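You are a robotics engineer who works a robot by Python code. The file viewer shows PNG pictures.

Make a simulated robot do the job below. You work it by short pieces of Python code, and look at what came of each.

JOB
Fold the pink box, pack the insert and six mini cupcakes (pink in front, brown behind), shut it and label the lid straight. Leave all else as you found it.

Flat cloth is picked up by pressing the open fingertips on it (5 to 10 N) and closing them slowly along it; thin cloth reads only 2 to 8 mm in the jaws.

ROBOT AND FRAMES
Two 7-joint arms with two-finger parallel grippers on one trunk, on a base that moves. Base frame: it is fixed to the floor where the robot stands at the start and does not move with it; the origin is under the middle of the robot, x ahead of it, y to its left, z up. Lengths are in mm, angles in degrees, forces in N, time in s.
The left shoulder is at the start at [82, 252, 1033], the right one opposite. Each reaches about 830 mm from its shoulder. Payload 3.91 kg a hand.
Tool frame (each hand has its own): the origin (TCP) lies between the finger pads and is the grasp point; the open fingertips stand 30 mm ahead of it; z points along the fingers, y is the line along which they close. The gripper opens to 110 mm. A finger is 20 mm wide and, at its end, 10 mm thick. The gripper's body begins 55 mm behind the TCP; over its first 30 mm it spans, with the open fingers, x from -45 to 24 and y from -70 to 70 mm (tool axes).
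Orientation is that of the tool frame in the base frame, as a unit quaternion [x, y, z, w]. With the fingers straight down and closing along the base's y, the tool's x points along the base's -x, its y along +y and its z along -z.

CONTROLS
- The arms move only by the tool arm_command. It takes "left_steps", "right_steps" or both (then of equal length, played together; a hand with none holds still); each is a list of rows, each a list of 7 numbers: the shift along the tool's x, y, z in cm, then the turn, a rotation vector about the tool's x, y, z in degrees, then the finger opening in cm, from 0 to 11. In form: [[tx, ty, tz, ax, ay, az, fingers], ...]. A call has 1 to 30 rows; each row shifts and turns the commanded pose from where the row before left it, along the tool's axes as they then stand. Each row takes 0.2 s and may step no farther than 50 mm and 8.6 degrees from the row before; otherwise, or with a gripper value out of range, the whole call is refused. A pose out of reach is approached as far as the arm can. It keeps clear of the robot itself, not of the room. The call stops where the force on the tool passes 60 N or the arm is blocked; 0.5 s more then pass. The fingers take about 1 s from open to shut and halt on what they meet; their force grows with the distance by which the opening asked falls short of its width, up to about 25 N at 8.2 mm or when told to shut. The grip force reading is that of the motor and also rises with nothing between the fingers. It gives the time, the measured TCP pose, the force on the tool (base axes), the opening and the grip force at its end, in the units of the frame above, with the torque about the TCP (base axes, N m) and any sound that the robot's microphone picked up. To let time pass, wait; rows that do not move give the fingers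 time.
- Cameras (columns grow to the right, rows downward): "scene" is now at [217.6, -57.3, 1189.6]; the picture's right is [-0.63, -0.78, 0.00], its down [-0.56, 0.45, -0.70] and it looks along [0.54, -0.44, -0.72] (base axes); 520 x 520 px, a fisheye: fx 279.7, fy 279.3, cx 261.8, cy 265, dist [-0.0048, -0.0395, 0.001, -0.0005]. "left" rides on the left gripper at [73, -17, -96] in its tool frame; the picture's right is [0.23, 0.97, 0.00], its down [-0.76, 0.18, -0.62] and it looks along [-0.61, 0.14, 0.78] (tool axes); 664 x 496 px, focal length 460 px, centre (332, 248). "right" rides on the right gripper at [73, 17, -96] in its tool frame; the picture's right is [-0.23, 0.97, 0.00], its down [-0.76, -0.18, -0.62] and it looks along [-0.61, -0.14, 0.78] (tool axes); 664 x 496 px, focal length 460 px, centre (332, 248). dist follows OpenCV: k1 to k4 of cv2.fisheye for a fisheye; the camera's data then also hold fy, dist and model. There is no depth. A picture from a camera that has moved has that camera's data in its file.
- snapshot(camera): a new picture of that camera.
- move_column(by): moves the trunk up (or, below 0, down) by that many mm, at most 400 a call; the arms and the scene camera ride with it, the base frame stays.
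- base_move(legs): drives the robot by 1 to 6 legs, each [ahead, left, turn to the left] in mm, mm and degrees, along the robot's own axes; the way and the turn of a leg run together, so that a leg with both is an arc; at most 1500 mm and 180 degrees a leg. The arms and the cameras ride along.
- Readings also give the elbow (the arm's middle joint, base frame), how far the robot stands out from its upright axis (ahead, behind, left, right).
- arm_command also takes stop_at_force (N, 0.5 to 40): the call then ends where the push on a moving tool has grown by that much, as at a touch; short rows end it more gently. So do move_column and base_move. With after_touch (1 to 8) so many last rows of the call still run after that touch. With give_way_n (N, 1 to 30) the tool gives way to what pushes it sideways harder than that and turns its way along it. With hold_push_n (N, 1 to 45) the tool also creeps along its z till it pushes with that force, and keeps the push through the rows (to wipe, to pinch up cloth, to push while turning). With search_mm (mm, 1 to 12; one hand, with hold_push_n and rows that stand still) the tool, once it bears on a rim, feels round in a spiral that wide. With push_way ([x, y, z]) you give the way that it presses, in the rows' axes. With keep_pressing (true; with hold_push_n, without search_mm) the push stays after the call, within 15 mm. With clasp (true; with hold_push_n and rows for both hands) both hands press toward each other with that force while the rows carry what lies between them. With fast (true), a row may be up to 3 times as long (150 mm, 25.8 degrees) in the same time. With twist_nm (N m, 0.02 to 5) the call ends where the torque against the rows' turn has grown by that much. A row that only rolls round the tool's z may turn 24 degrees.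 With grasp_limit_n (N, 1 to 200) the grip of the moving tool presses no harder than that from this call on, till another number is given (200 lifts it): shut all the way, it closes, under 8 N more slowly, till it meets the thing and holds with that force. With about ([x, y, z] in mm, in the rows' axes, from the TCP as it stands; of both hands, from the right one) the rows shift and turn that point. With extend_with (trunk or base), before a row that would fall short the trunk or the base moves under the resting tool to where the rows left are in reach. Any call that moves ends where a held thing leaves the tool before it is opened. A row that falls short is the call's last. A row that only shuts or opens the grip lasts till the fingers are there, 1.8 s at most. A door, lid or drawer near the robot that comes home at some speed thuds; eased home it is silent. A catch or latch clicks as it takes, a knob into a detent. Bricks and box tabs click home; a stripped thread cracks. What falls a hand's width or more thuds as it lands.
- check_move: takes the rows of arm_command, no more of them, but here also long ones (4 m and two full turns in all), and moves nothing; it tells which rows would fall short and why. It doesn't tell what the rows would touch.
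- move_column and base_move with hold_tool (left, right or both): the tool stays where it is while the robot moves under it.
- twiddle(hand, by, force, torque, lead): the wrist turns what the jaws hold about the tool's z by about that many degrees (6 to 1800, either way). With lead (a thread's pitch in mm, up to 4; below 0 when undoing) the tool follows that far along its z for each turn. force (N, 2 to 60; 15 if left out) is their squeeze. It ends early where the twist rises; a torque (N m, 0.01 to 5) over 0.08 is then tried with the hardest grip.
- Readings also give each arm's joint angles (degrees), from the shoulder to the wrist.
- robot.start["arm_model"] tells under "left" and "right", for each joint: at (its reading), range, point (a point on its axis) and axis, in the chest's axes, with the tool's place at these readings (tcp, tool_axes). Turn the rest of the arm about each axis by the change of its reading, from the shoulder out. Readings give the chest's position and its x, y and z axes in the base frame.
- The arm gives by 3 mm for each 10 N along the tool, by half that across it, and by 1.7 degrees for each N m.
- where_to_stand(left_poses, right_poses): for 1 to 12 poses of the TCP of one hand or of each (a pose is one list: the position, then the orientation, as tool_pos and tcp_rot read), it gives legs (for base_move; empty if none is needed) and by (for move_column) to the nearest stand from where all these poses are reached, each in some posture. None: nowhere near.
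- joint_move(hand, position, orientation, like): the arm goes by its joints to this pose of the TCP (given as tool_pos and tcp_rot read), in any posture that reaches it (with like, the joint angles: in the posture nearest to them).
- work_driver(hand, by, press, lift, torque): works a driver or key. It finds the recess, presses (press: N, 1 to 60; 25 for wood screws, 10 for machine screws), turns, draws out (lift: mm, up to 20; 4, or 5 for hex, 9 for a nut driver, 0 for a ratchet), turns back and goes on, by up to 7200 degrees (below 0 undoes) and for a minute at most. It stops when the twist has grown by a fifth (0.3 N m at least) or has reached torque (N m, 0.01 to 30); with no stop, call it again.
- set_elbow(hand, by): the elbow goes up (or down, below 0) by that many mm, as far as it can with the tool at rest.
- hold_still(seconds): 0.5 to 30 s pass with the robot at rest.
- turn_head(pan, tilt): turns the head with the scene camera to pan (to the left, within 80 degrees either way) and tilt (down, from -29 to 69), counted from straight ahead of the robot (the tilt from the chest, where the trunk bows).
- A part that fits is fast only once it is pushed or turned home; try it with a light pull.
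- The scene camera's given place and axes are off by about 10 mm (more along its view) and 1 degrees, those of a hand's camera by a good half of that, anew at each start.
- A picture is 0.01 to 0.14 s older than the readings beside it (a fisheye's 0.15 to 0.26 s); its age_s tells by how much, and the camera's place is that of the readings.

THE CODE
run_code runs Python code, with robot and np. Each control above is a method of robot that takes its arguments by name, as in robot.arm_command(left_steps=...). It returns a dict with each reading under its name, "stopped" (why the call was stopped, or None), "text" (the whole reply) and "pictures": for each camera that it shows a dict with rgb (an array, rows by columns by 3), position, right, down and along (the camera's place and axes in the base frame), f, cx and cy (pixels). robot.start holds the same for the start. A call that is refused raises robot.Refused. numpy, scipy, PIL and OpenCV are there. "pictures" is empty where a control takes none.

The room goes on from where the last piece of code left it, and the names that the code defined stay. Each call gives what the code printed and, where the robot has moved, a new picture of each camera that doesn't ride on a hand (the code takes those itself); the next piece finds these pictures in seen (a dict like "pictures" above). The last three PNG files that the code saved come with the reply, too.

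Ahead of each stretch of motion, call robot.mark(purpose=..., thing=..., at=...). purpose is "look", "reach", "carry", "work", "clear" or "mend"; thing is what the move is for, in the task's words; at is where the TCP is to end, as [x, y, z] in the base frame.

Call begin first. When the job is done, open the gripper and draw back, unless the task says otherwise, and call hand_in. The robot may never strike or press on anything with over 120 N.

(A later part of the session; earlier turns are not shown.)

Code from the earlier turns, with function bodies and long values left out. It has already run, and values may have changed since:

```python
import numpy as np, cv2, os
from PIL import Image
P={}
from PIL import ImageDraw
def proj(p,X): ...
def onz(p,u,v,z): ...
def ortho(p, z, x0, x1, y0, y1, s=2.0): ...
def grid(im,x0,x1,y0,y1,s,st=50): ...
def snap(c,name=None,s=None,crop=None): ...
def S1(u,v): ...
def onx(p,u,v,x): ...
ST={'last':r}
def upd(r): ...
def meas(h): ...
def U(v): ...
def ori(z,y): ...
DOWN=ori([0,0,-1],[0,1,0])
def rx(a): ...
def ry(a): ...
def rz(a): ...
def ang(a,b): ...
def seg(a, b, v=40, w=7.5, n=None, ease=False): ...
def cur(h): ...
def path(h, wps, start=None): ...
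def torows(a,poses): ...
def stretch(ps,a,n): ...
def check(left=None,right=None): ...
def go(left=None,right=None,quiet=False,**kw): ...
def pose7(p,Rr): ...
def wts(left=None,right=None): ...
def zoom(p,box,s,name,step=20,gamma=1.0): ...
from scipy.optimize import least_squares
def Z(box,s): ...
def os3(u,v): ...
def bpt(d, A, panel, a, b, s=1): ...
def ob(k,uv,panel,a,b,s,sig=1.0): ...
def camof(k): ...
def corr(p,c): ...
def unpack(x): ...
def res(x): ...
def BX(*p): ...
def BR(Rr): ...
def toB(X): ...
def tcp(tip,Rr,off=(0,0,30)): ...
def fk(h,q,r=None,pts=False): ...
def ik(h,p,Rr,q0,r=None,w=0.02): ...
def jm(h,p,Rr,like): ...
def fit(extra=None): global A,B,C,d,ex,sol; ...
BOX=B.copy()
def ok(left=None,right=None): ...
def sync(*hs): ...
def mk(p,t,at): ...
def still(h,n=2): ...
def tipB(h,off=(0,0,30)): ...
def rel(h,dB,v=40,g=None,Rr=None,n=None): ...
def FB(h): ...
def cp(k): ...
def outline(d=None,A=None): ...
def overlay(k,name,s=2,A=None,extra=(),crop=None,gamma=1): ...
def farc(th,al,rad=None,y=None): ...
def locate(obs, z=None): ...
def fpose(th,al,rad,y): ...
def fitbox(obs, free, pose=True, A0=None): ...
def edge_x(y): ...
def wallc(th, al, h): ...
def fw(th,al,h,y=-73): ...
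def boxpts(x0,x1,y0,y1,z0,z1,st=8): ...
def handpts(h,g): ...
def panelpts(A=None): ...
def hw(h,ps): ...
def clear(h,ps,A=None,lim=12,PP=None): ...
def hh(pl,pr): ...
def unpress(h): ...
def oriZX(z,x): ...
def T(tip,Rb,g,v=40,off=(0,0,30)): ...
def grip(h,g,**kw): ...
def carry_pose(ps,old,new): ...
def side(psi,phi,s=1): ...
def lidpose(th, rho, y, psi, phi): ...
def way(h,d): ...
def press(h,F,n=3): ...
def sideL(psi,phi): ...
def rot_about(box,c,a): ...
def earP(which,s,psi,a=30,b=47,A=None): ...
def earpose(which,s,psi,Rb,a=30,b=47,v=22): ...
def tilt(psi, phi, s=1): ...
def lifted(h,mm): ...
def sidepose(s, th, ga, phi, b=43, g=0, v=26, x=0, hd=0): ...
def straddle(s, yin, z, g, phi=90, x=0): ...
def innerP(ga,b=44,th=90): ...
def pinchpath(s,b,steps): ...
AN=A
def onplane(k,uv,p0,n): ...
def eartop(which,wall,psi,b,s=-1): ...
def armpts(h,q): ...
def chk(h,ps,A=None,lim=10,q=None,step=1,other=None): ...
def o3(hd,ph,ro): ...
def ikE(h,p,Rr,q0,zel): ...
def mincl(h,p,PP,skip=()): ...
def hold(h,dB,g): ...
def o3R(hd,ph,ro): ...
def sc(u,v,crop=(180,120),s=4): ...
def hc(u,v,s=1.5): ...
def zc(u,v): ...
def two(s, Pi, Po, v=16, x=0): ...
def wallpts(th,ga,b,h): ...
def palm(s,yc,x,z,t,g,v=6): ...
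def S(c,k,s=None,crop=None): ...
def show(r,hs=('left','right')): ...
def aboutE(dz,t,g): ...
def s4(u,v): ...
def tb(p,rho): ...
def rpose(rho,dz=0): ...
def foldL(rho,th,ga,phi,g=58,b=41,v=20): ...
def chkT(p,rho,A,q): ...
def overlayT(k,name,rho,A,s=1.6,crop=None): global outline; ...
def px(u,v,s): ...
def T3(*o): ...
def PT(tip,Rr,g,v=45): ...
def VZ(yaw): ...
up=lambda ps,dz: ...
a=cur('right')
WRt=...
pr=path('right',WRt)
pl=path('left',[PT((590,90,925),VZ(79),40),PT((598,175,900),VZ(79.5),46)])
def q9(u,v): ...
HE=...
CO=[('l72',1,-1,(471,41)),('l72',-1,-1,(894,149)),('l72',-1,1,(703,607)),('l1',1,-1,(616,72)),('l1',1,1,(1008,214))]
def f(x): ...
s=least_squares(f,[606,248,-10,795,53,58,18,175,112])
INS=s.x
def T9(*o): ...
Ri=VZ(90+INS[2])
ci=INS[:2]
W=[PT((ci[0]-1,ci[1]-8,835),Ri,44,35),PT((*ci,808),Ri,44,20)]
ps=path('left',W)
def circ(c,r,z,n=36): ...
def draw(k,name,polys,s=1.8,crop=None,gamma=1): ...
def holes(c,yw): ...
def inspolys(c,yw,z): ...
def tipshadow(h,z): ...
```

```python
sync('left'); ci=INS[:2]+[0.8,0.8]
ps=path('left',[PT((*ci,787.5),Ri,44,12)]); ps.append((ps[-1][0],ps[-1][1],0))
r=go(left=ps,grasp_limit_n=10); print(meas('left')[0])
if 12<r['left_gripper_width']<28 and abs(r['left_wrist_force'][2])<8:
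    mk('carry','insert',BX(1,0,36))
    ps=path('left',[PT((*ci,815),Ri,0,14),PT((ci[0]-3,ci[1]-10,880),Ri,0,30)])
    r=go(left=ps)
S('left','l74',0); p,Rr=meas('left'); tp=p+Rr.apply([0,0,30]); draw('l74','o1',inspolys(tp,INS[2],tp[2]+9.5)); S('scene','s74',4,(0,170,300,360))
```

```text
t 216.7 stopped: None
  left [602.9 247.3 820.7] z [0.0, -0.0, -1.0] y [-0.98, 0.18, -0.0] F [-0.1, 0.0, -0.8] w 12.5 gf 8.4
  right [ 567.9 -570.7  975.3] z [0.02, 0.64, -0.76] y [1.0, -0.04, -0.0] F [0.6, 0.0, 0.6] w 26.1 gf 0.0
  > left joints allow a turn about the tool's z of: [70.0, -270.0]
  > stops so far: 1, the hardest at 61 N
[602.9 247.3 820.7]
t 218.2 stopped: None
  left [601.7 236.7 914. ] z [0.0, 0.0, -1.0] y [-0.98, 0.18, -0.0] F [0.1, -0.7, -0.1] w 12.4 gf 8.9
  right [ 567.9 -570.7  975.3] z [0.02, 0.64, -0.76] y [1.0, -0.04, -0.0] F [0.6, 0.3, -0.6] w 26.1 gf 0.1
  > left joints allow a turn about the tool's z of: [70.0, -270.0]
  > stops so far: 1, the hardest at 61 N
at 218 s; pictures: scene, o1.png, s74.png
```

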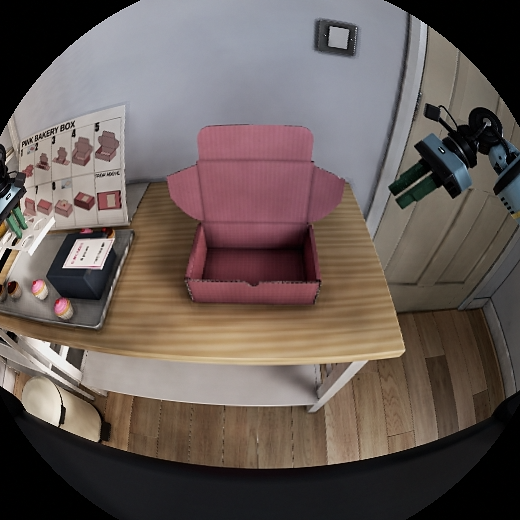

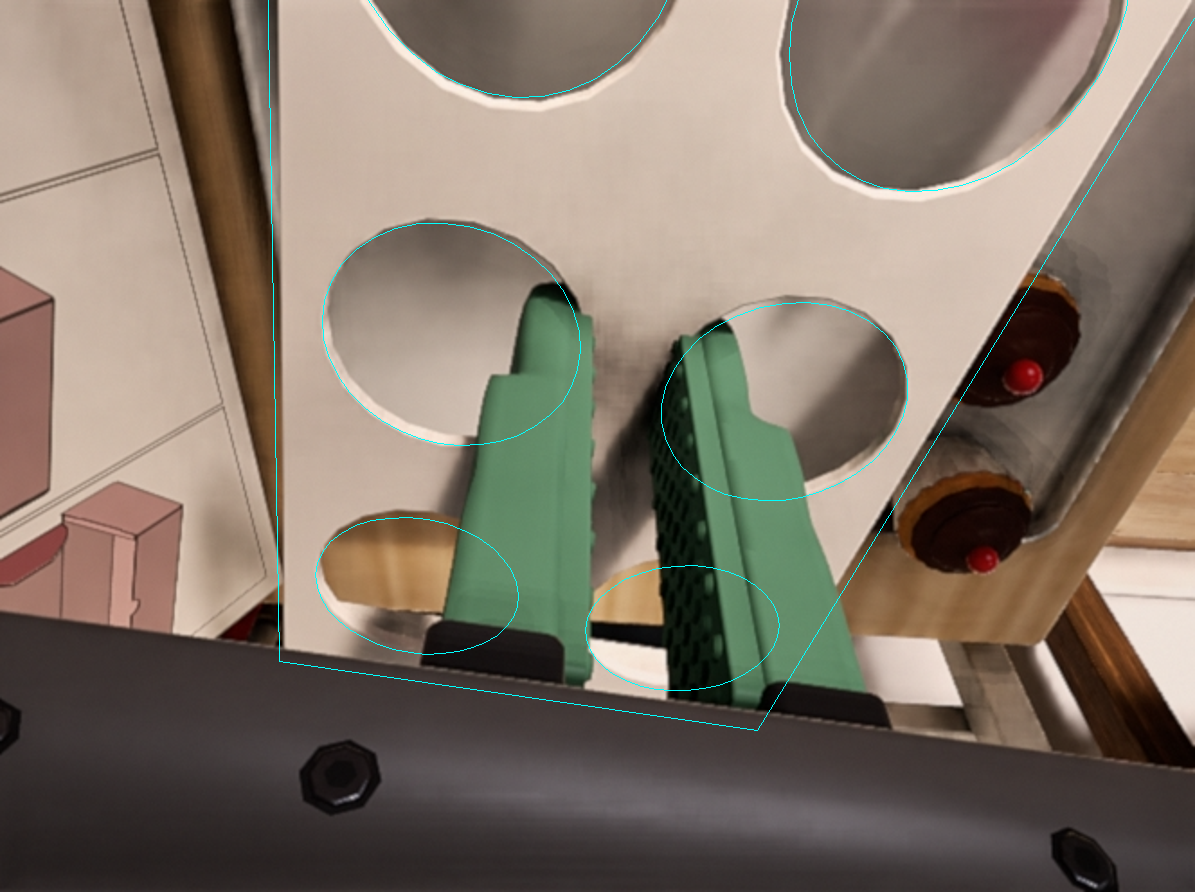

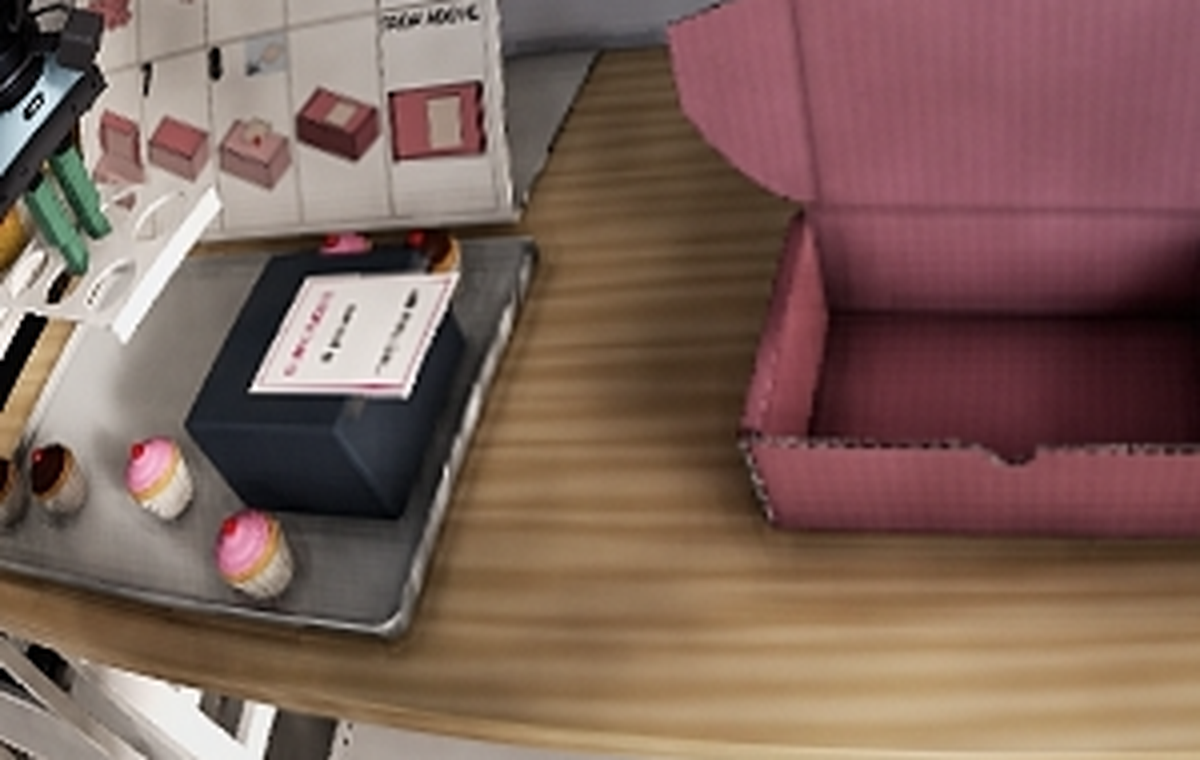

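```python
def s25(u,v): return px(u,v,2.5)
print('C',T3(('s1',(174.8,337.2)),('l74',px(1023,376,1.8))),'D',T3(('s2',(143.8,330.8)),('l74',px(982,559,1.8))))
obs=[('s72',s25(483,756),'base','-D','Ws',1),('s72',s25(788,760),'base','-D','Ws',-1),('s72',s25(465,700),'out','-Do','Ho',1),('s72',s25(801,703),'out','-Do','Ho',-1),
('s72',s25(497,403),'lid','Ld','Lw',1),('s72',s25(782,404),'lid','Ld','Lw',-1),('s72',s25(499,558),'out','Do','Ho',1),('s72',s25(779,562),'out','Do','Ho',-1),('s72',s25(519,620),'base',66,100,1),('s72',s25(758,622),'base',66,100,-1)]
b_,A_=fitbox(obs,['lid']); BOX[[0,1,3]]=b_; AN.update(A_)
sync('left'); Rb=VZ(90+BOX[3])
W=[PT((592,195,902),Ri,0,35),PT((560,-20,905),VZ(82),0,48),PT(BX(-6,90,115),VZ(86),0,48),PT(BX(-1,0,92),Rb,0,35)]
ps=path('left',W); chk('left',ps[-4:],lim=12)
if ok(left=ps):
    r=go(left=ps)
    S('left','l75',0); S('scene','s75',0); overlay('l75','o1',1.8); overlay('s75','o2',5,crop=(140,110,380,320))
```

```text
C (array([495.3, 277.1, 824.7]), [0.8, 0.8]) D (array([483.4, 343.9, 824.5]), [0.8, 0.8])
pose [ 548.6 -314.6   -2.5] {'lid': -1.1} res [ 0.   0.1 -0.4  0.2 -0.4 -0.7  1.6 -0.1 -2.  -1.   1.7 -0.3 -1.1 -0.2
  0.5 -0.4 -0.6  0.2  0.4  0.6]
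0 [ -6.  90. 115.] {} zmin 115 q [135, 25, -91, 89, -80, 94, -27] 0.0 elb [400, 46, 1093] wr [547, -225, 1118] 
1 [ -4.  60. 107.] {} zmin 107 q [134, 20, -92, 86, -80, 93, -25] 0.0 elb [407, 20, 1091] wr [547, -255, 1110] 
2 [ -3.  30. 100.] {'body-lidL': 12} zmin 100 q [134, 15, -92, 82, -81, 92, -23] 0.0 elb [412, -7, 1087] wr [547, -285, 1103] 
3 [-1. -0. 92.] {'body-lidL': 10, 'body-tuckL': 11, 'body-lidR': 10, 'body-tuckR': 11} zmin 92 q [133, 10, -92, 78, -81, 91, -22] 0.0 elb [416, -36, 1084] wr [548, -315, 1095] 
t 221.7 stopped: None
  left [ 546.2 -313.   902.6] z [-0.0, -0.01, -1.0] y [-1.0, 0.04, 0.0] F [0.3, -1.1, -0.2] w 12.4 gf 8.9
  right [ 568.  -570.6  975.4] z [0.02, 0.65, -0.76] y [1.0, -0.04, -0.0] F [0.3, -1.1, 0.1] w 26.1 gf 0.0
  > left joints allow a turn about the tool's z of: [150.0, -200.0]
  > stops so far: 1, the hardest at 61 N
at 222 s; pictures: scene, o1.png, o2.png
```

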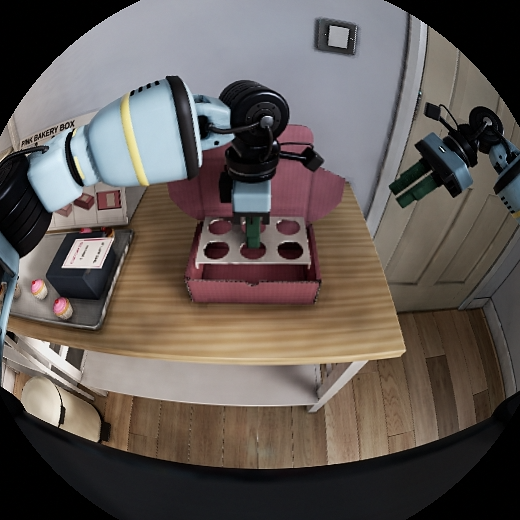

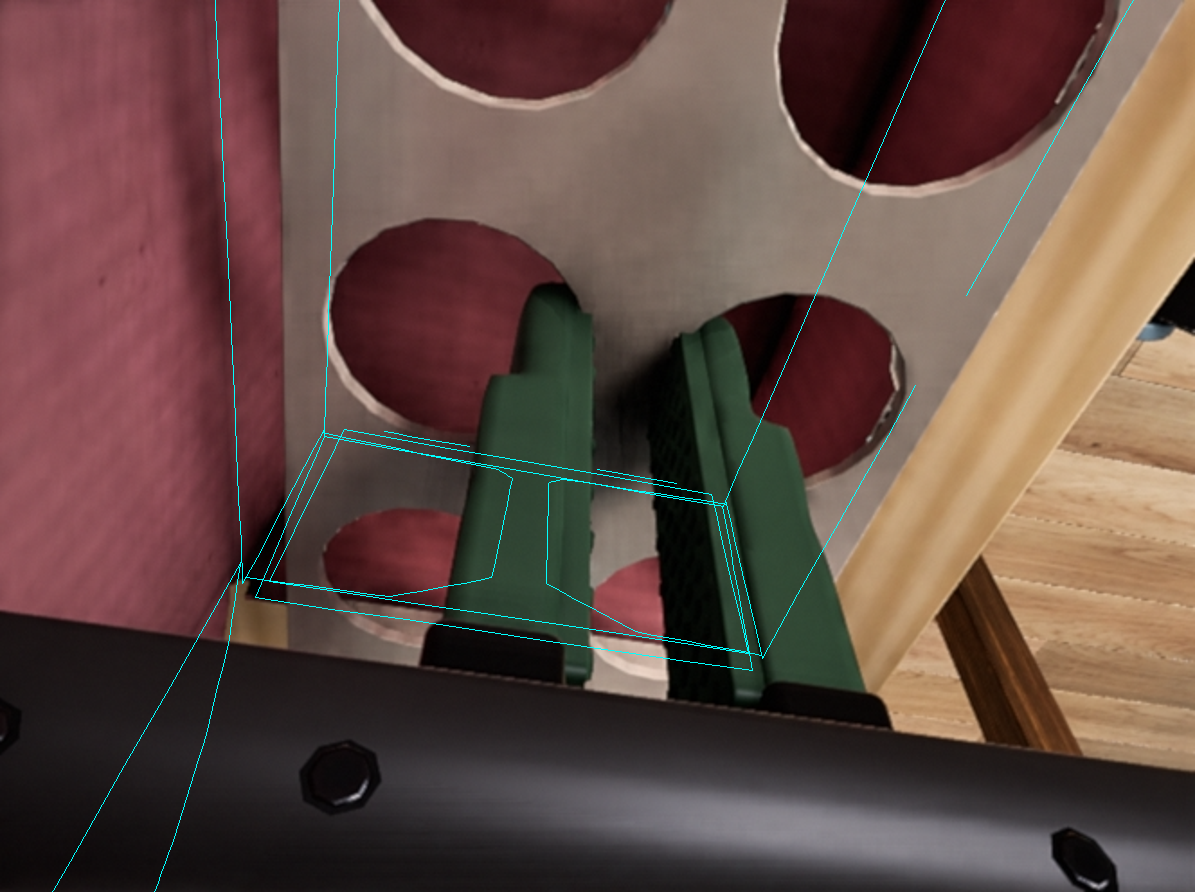

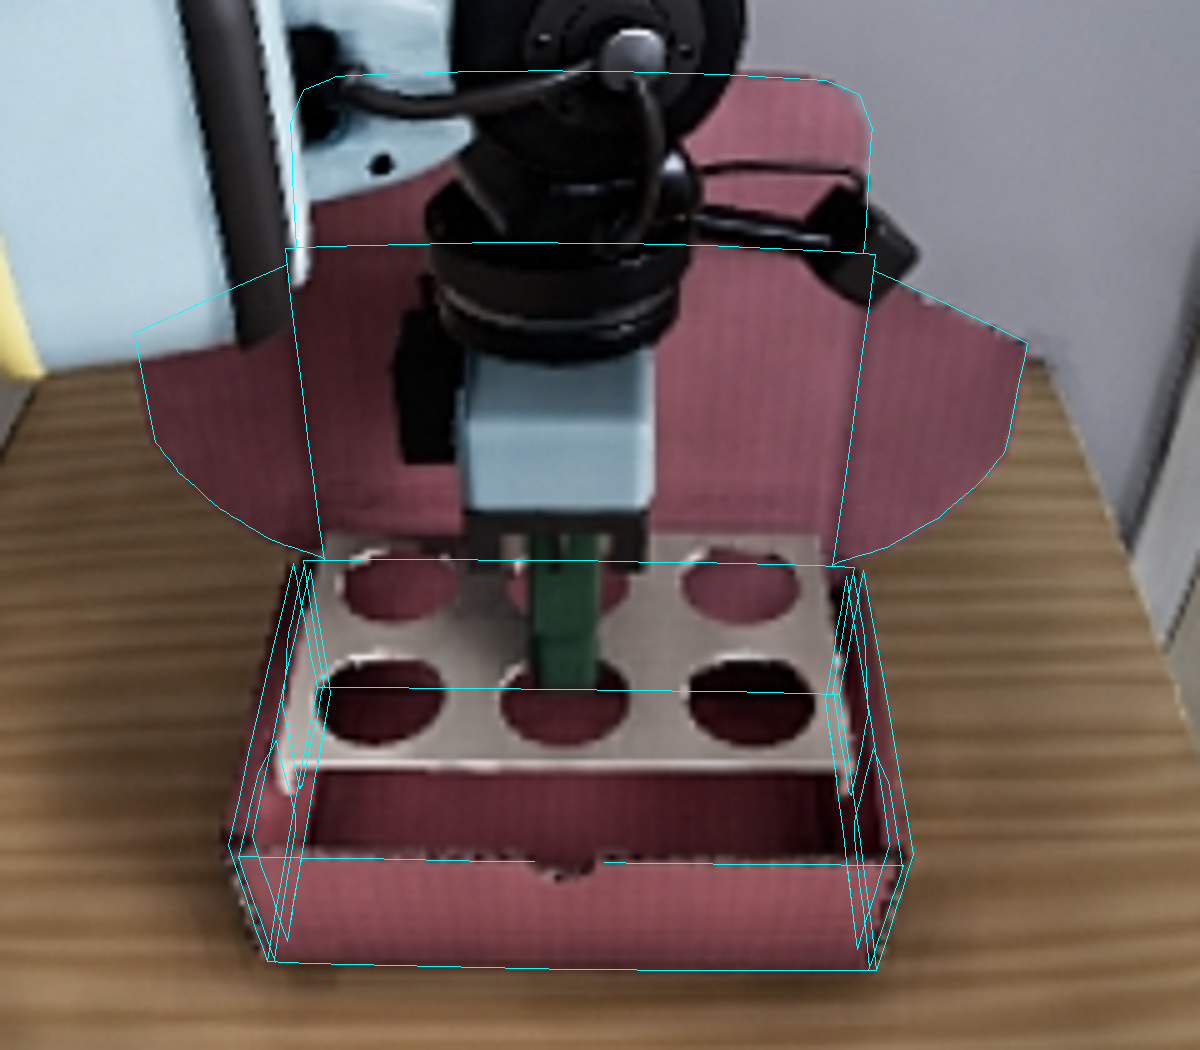

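```python
sync('left')
ps=path('left',[PT(BX(0,0,60),Rb,0,25),PT(BX(0.5,0,20),Rb,0,20),PT(BX(0.5,0,9),Rb,0,6)])
if ok(left=ps):
    r=go(left=ps); print(tipB('left'),FB('left')); IC=tipB('left')
    S('left','l76',0); draw('l76','o1',inspolys(BX(IC),BOX[3],783+15.5))
```

```text
t 223.4 stopped: None
  left [ 550.  -314.9  824.1] z [-0.0, 0.0, -1.0] y [-1.0, 0.04, 0.0] F [-0.4, -0.5, 0.4] w 12.4 gf 8.9
  right [ 568.  -570.7  975.2] z [0.02, 0.64, -0.77] y [1.0, -0.04, -0.0] F [0.6, 0.2, -0.9] w 26.1 gf 0.0
  > left joints allow a turn about the tool's z of: [150.0, -190.0]
  > stops so far: 1, the hardest at 61 N
[ 1.3 -0.1 11.1] [-0.4 -0.5  0.4]
at 223 s; pictures: scene, o1.png
```

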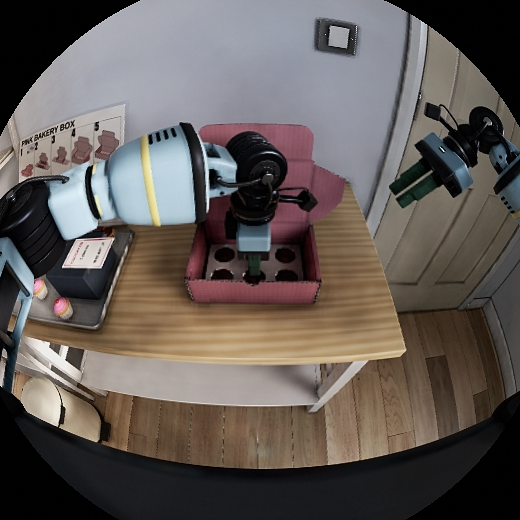

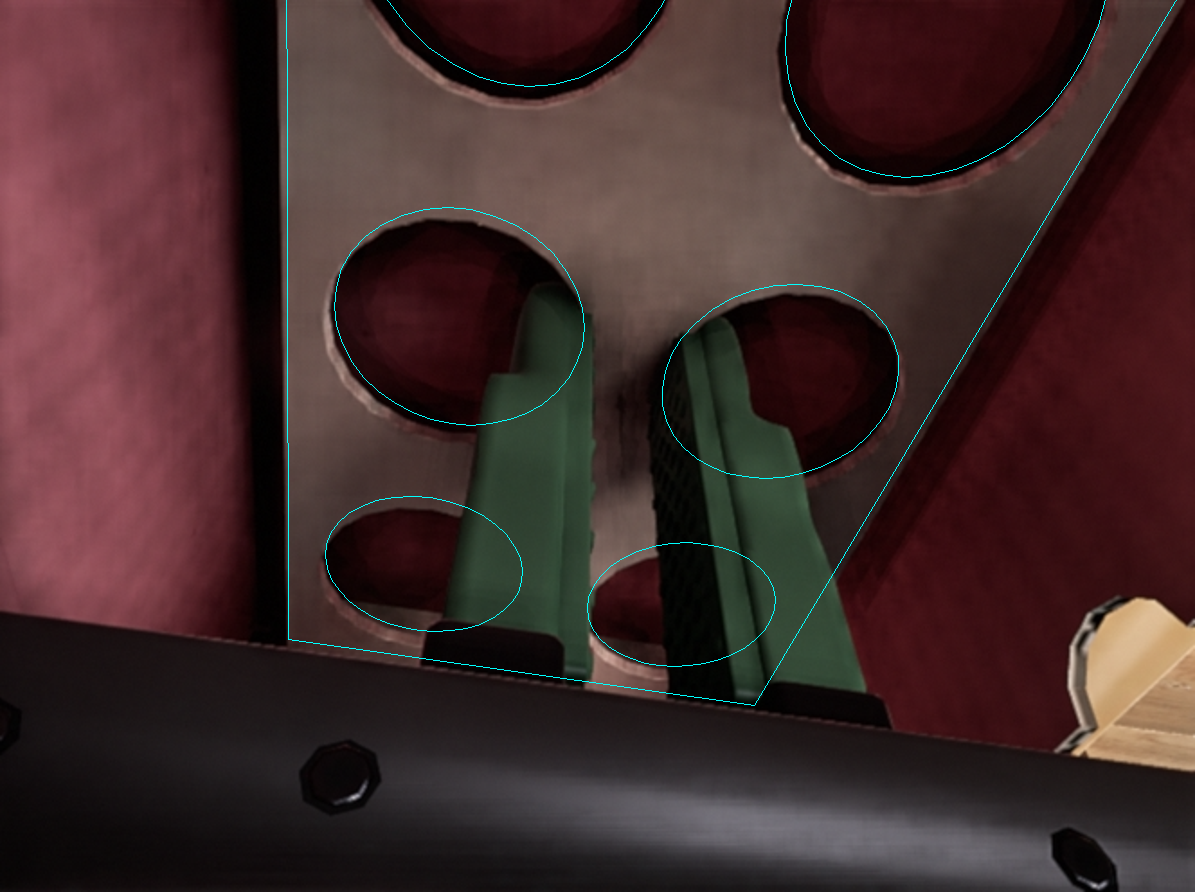

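```python
print('card',T3(('s72',s25(322,560)),('s2',px(817,747,2.4)),('l71',q9(222,287))),T3(('s72',s25(313,262)),('s2',px(875,436,2.4))))
sync('left'); a=cur('left')
ps=[(a[0]+[0,0,-3.5],a[1],0),(a[0]+[0,0,-3.5],a[1],34)]
r=go(left=ps,quiet=True); print(tipB('left'),FB('left'),r['left_gripper_width'])
def CR(yaw,t=10): return rz(yaw)*ry(-t)*DOWN
mk('clear','insert',BX(-4,10,130))
ps=path('left',[PT(BX(0,0,50),Rb,34,25),PT(BX(-6,12,105),CR(80,3),54,30)])
if ok(left=ps):
    r=go(left=ps); S('left','l77',0); S('scene','s77',0)
    ICW=BX(1.3,0,15); draw('l77','o1',inspolys(ICW,BOX[3],798)); draw('s77','o2',inspolys(ICW,BOX[3],798),7,(170,190,340,320),.7)
```

```text
card (array([705.8, -12.1, 788.1]), [1.7, 1.8, 1.1]) (array([ 854.7,  -14.6, 1045.5]), [2.5, 2.5])
[ 3.3 -1.2  6.5] [ 0.6 -0.3  0.5] 34.3
t 225.4 stopped: None
  left [ 544.8 -304.7  916.5] z [0.01, 0.05, -1.0] y [-0.98, 0.18, -0.01] F [-0.8, 0.5, -0.6] w 54.5 gf 0.1
  right [ 567.9 -570.8  975. ] z [0.02, 0.64, -0.77] y [1.0, -0.04, -0.0] F [-0.1, -0.1, -0.2] w 26.1 gf 0.1
  > left joints allow a turn about the tool's z of: [140.0, -220.0]
  > stops so far: 1, the hardest at 61 N
at 225 s; pictures: scene, o1.png, o2.png
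```

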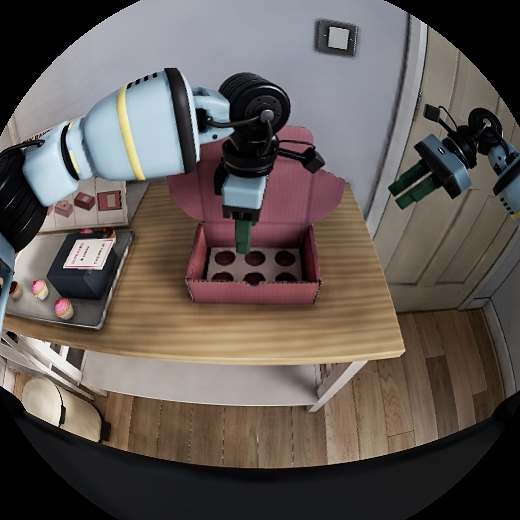

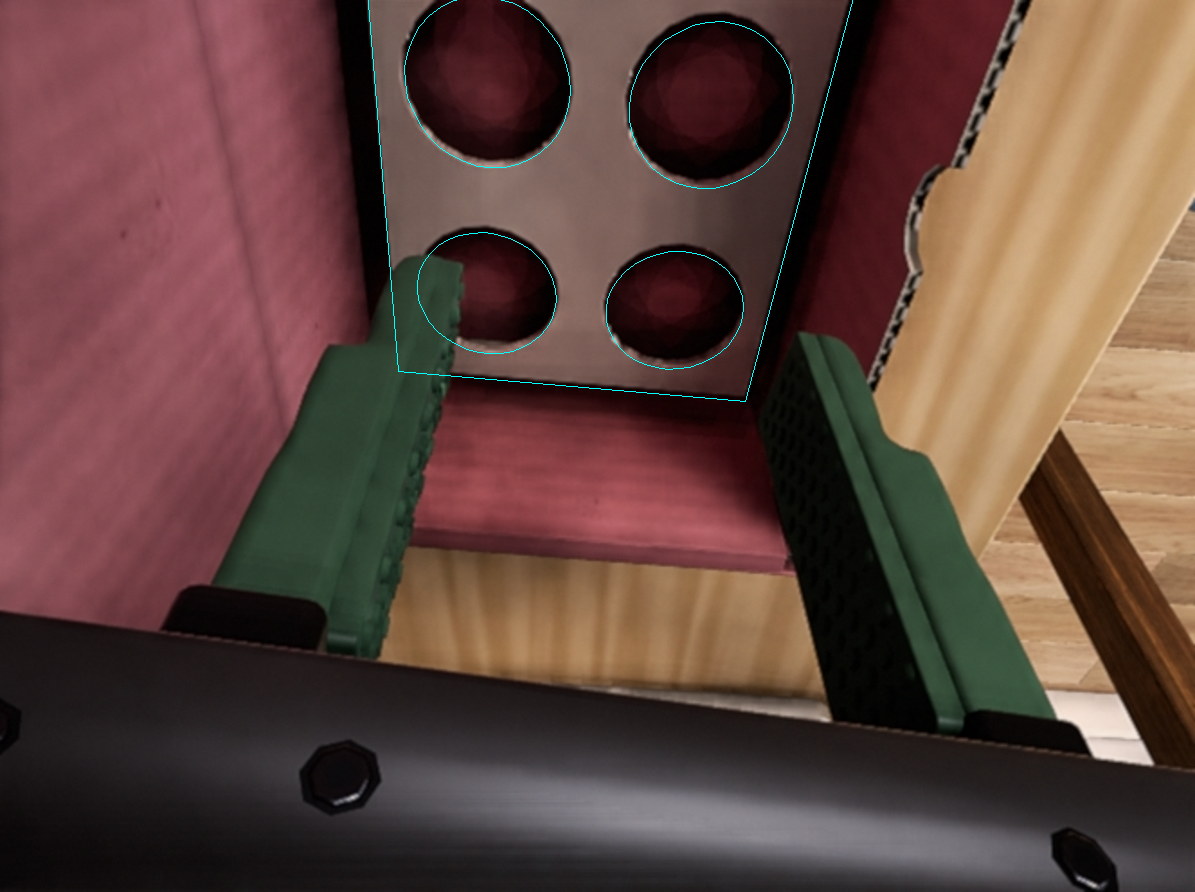

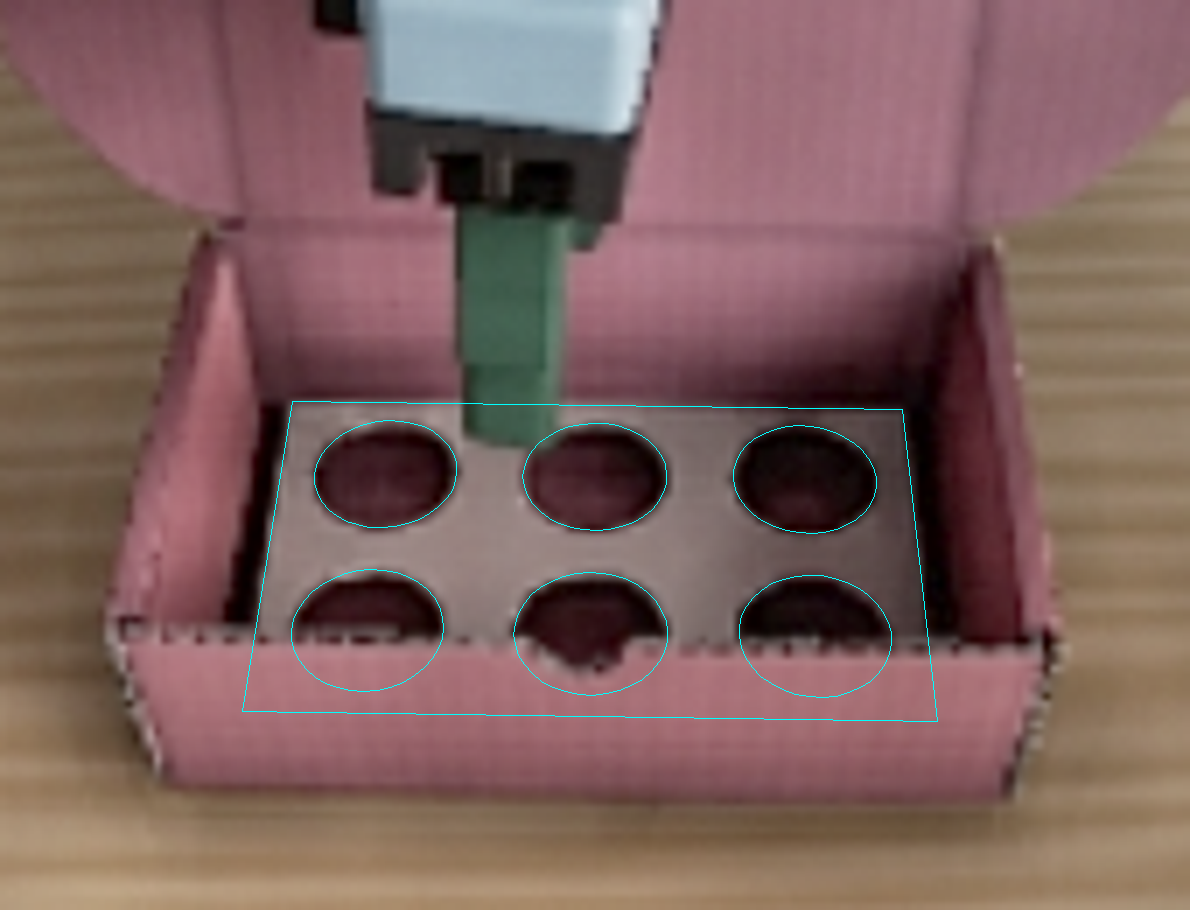

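```python
ICW=BX(1.5,-1.2,15); HO=holes(ICW,BOX[3])
CK={'A':(454.4,67.6),'B':(499.7,168.6),'C':(495.3,277.1),'D':(483.4,343.9),'E':(651,87),'F':(649.8,20.9)}
Z0=782.
def cake(c,z0=Z0): return [circ(c,15.5,z0),circ(c,21,z0+22),circ(c,4.2,z0+43,12)]
sync('left')
W=[PT((530,-200,903),CR(58,7),56,48),PT((550,-75,903),CR(32),56,48),PT((635,10,885),CR(16),56,45),PT((648,21,848),CR(15),56,30)]
ps=path('left',W); chk('left',ps,lim=25,step=2)
if ok(left=ps):
    mk('reach','brown cupcake',PT((*CK['F'],799),CR(15),56)[0])
    r=go(left=ps); S('left','l78',0); draw('l78','o1',cake(CK['F'])+cake(CK['E'])+tipshadow('left',804))
```

```text
0 [-11.  45. 109.] {'body-lidL': 14, 'body-tuckL': 14} zmin 108 q [136, 16, -93, 85, -82, 95, -36] 0.0 elb [409, -2, 1098] wr [534, -284, 1111] 
2 [-24. 114. 120.] {} zmin 119 q [137, 27, -93, 96, -83, 97, -51] 0.0 elb [392, 60, 1103] wr [516, -223, 1121] 
4 [-16. 177. 120.] {} zmin 118 q [138, 37, -93, 101, -86, 96, -69] 0.0 elb [370, 111, 1099] wr [517, -160, 1121] 
6 [ -9. 239. 120.] {} zmin 118 q [138, 46, -93, 104, -89, 95, -88] 0.0 elb [340, 156, 1092] wr [518, -95, 1120] 
8 [ 45. 299. 108.] {} zmin 106 q [136, 48, -94, 91, -91, 90, -114] 0.0 elb [335, 165, 1080] wr [571, -32, 1108] 
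10 [ 78. 334.  84.] {} zmin 82 q [133, 47, -95, 81, -92, 86, -128] 0.0 elb [339, 162, 1067] wr [605, 5, 1083] 
t 228.2 stopped: None
  left [640.6  21.5 878.1] z [0.17, 0.04, -0.98] y [-0.25, 0.97, -0.0] F [0.0, -0.6, -0.5] w 55.3 gf 0.0
  right [ 567.9 -570.6  975.5] z [0.03, 0.64, -0.76] y [1.0, -0.04, -0.0] F [-0.1, -0.3, -0.1] w 26.1 gf 0.0
  > left joints allow a turn about the tool's z of: [40.0, -300.0]
  > stops so far: 1, the hardest at 61 N
at 228 s; pictures: scene, o1.png
```

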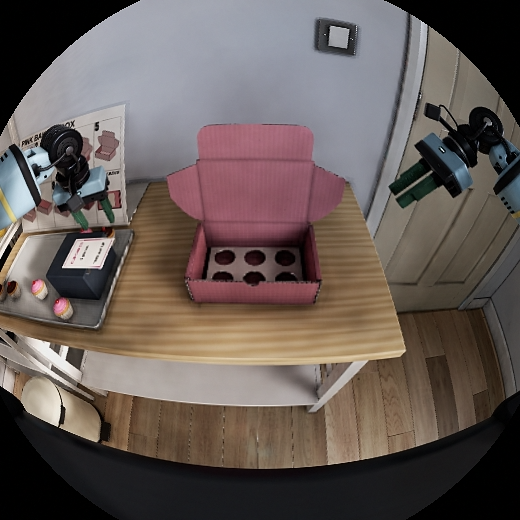

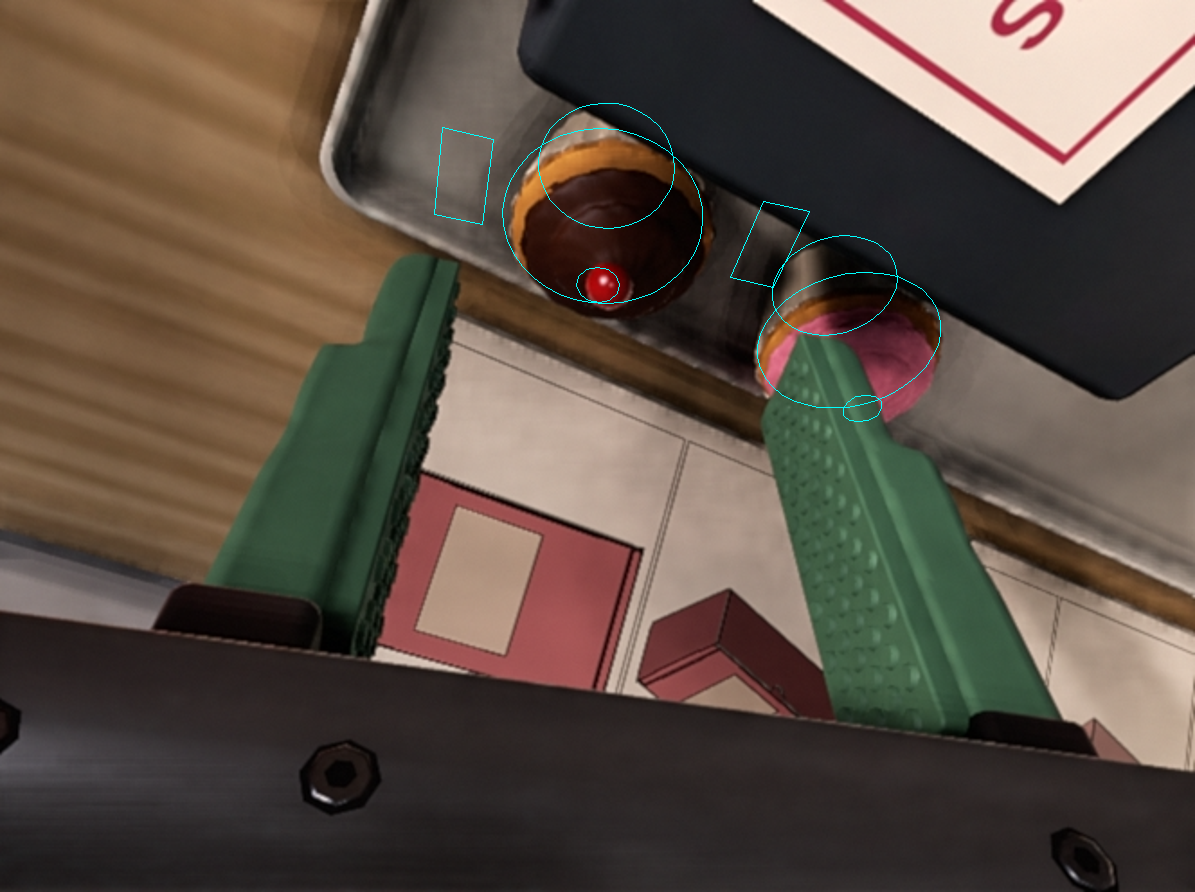

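```python
q8=lambda u,v:px(u,v,1.8); q1=lambda u,v:(u,v)
RIM={'B':[('l72',q1,[(508,92),(511,78),(521,61),(540,44),(565,35.5),(585,39),(598,52),(602,66),(513,111),(525,123)])],
'F':[('l78',q8,[(509,212),(520,178),(560,148),(610,138),(714,228)]),('l71',q9,[(326,392),(338,362),(380,347),(420,357),(441,385)])],
'C':[('l73',q8,[(1057,510),(1075,465),(1130,425),(1190,408)]),('l74',q8,[(1080,325),(1072,290),(1045,272)])],
'D':[('l73',q8,[(1005,700),(1050,662),(1110,642),(1160,650),(1185,685)]),('l74',q8,[(897,530),(912,492),(970,470),(1015,482),(1032,505)])],
'A':[('left',q9,[(986,385),(1000,345),(1050,312),(1100,305),(1140,322)]),('l71',q9,[(900,460),(940,448),(980,458),(991,478)])],
'E':[('l78',q8,[(756,360),(780,318),(830,292),(900,282),(938,318)]),('l71',q9,[(358,520),(375,498),(410,495)])]}
ks=list(RIM)
def f(x):
    e=[]
    for i,n in enumerate(ks):
        for k,q_,pts in RIM[n]: e+=[np.linalg.norm(onz(cp(k),*q_(*u),x[0])[:2]-x[2+2*i:4+2*i])-x[1] for u in pts]
    return np.array(e)
s=least_squares(f,np.r_[805,21,np.concatenate([CK[n] for n in ks])],loss='soft_l1'); print(s.x[:2],{n:np.round(s.x[2+2*i:4+2*i],1).tolist() for i,n in enumerate(ks)},np.round(s.fun,1))
CK2={n:s.x[2+2*i:4+2*i] for i,n in enumerate(ks)}; RZ,RR=s.x[:2]
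def cake(c,z0=Z0): return [circ(c,17,z0),circ(c,RR,z0+RZ-Z0),circ(c,4.2,z0+43,12)]
draw('left','o1',cake(CK2['A'])+cake(CK2['B']),5,(470,110,664,330)); draw('l73','o2',cake(CK2['C'])+cake(CK2['D']),4.5,(500,170,664,430))
```

```text
[807.6  21.2] {'B': [499.2, 169.2], 'F': [649.3, 22.6], 'C': [495.7, 276.2], 'D': [483.4, 343.2], 'A': [454.2, 67.8], 'E': [652.4, 87.2]} [-0.1 -0.1 -0.2  0.   0.1 -0.1 -0.5 -0.6 -0.6 -0.4 -0.   0.6  0.2  0.1
  0.3  0.3 -0.5 -0.4  0.6 -1.1 -0.3  0.6  0.1 -0.8 -0.1  0.2  0.2 -0.7
 -1.2  0.3 -0.5  0.5 -0.2  2.2  1.  -0.8 -0.3 -0.1  0.9  0.1 -0.   0.7
  0.3 -0.3 -0.1 -0.6 -0.3 -0.3 -0.4  2.2  0.5  1.2  1.5 -0.3]
at 228 s; pictures: o1.png, o2.png
```

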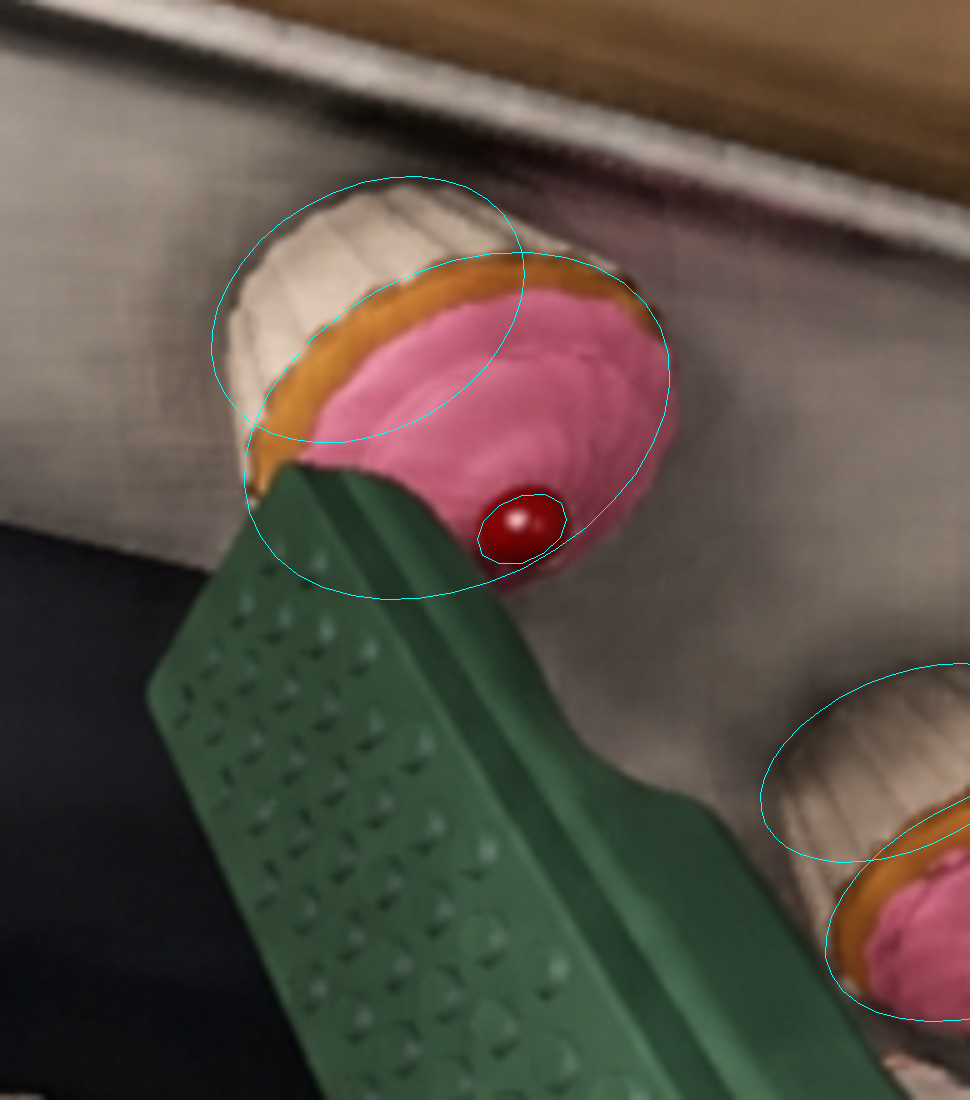

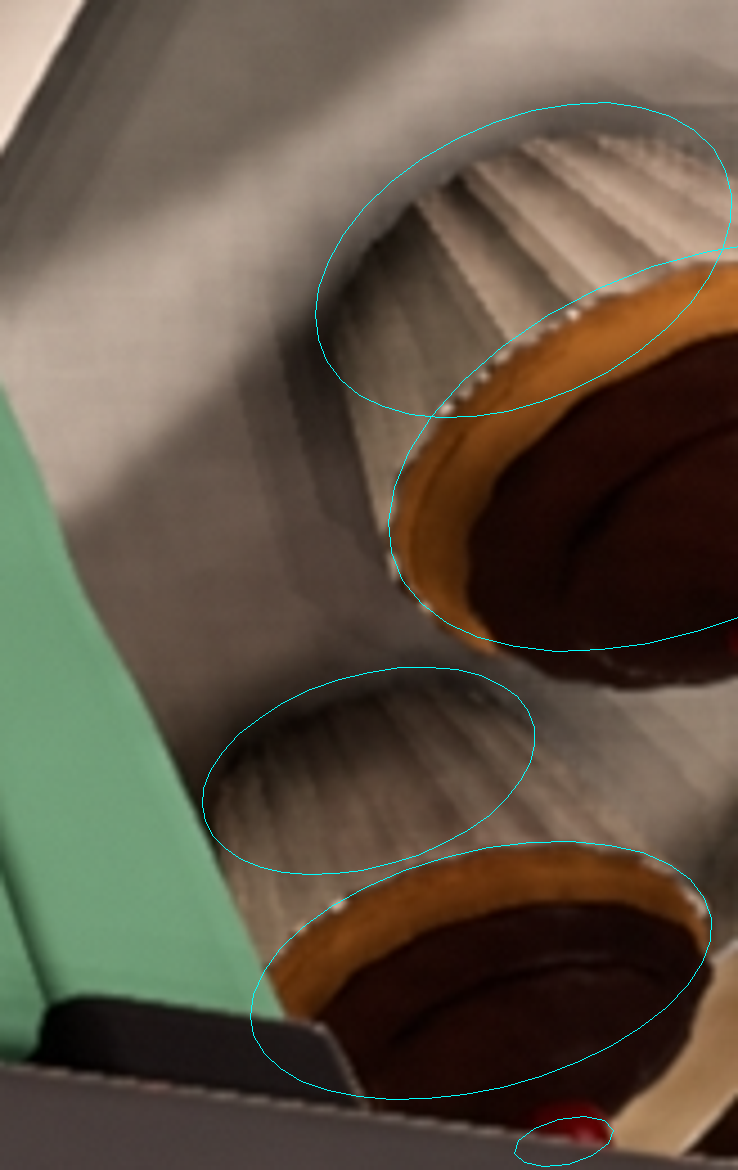

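```python
Z0=783.5; GO=(0,0,24.3)
def CP(c,z,Rr,g,v=45,off=GO): return (tcp(np.array([c[0],c[1],z]),Rr,off),Rr,g,v)
def cake(c,z0=Z0): return [circ(c,16,z0),circ(c,RR,z0+RZ-Z0),circ(c,4.2,z0+41.5,12)]
HELD={}
def pick(n,yaw,g=54):
    c=CK2[n]; Rr=CR(yaw); sync('left')
    ps=path('left',[CP(c,RZ+14,Rr,g,20),CP(c,RZ,Rr,g,8)])
    if not ok(left=ps): return False
    r=go(left=ps,quiet=True); p,Rm=meas('left'); err=p+Rm.apply(GO)-[*c,RZ]; print('err',err,r['left_wrist_force'])
    if np.linalg.norm(r['left_wrist_force'])>4: return False
    a=cur('left'); d=np.array([0,0,-err[2]]) if err[2]>1.5 else np.zeros(3)
    r=go(left=[(a[0]+d,a[1],0)],grasp_limit_n=3.5,quiet=True); p,Rm=meas('left')
    off=Rm.inv().apply(np.array([*c,RZ])-p); print('off',off,'w',r['left_gripper_width'],r['left_gripper_force'],r['stopped']); off[1]=0; HELD['off']=off; HELD['R']=Rm
    return 34<r['left_gripper_width']<46
def held():
    p,Rm=meas('left'); return p+Rm.apply(HELD['off'])
if pick('F',15):
    sync('left'); c=CK2['F']; mk('carry','brown cupcake',CP(HO[(1,-1)],807.6,CR(BOX[3]),0)[0])
    r=go(left=path('left',[CP(c,RZ+20,CR(15),0,14),CP((c[0]-3,c[1]),RZ+85,CR(15),0,28)])); h=held()
    S('left','l79',0); draw('l79','o1',cake(h,h[2]-24.1))
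```

```text
err [-0.2  0.3  0.2] [0.6, 0.5, -0.1]
off [-0.  -0.5 24.8] w 42.1 3.1 None
t 232.6 stopped: None
  left [643.   20.5 918.8] z [0.16, 0.05, -0.99] y [-0.26, 0.96, 0.0] F [0.5, 0.1, 0.0] w 42.1 gf 3.0
  right [ 568.  -570.6  975. ] z [0.02, 0.64, -0.77] y [1.0, -0.04, -0.0] F [-0.4, -0.6, 0.6] w 26.1 gf 0.0
  > left joints allow a turn about the tool's z of: [40.0, -300.0]
  > stops so far: 1, the hardest at 61 N
at 233 s; pictures: scene, o1.png
```

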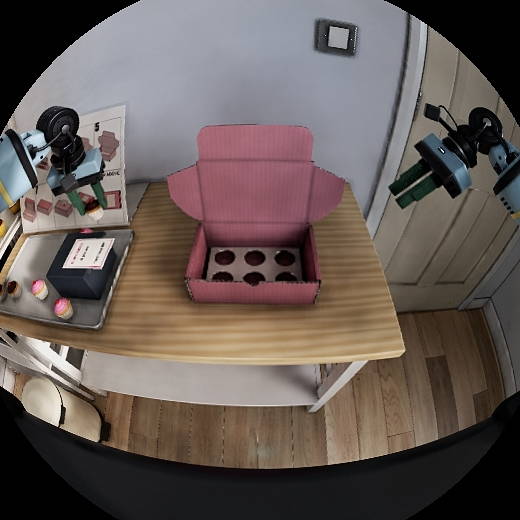

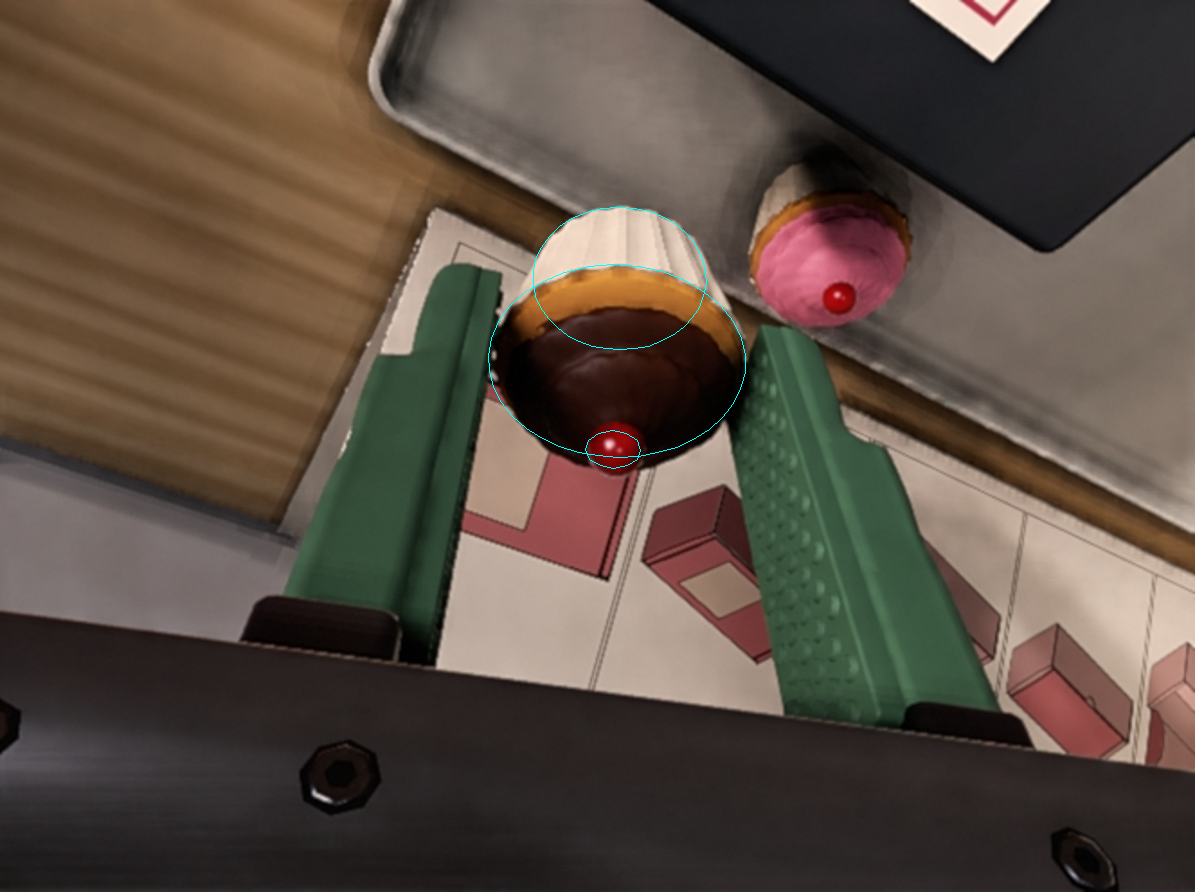

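```python
RZB=783+24.1
def carry(hole,via):
    sync('left'); o=HELD['off']; Rr=CR(BOX[3]); c=HO[hole]
    W=[CP(p[:2],p[2],CR(y),0,48,o) for p,y in via]+[CP(c+[-6,10],RZB+88,Rr,0,48,o),CP(c+[-1,0],RZB+55,Rr,0,28,o),CP(c,RZB+22,Rr,0,20,o)]
    ps=path('left',W)
    c_=[clear('left',p,PP=PPB,lim=6) for p in ps[-8:]]; print([{k:v for k,v in x.items() if k!='zmin'} for x in c_])
    if not ok(left=ps): return False
    r=go(left=ps,quiet=True); print(r['stopped'],r['left_gripper_width'],'err',held()-[*c,RZB+22]); return True
PPB=panelpts()
if carry((1,-1),[((612,-45,903),10),((565,-160,905),3)]):
    S('left','l80',0); h=held(); draw('l80','o1',cake(h,h[2]-24.1)+inspolys(ICW,BOX[3],798),gamma=.7)
```

```text
[{}, {}, {}, {}, {}, {}, {}, {}]
None 42.1 err [-1.7 -0.8 -3. ]
at 236 s; pictures: scene, o1.png
```

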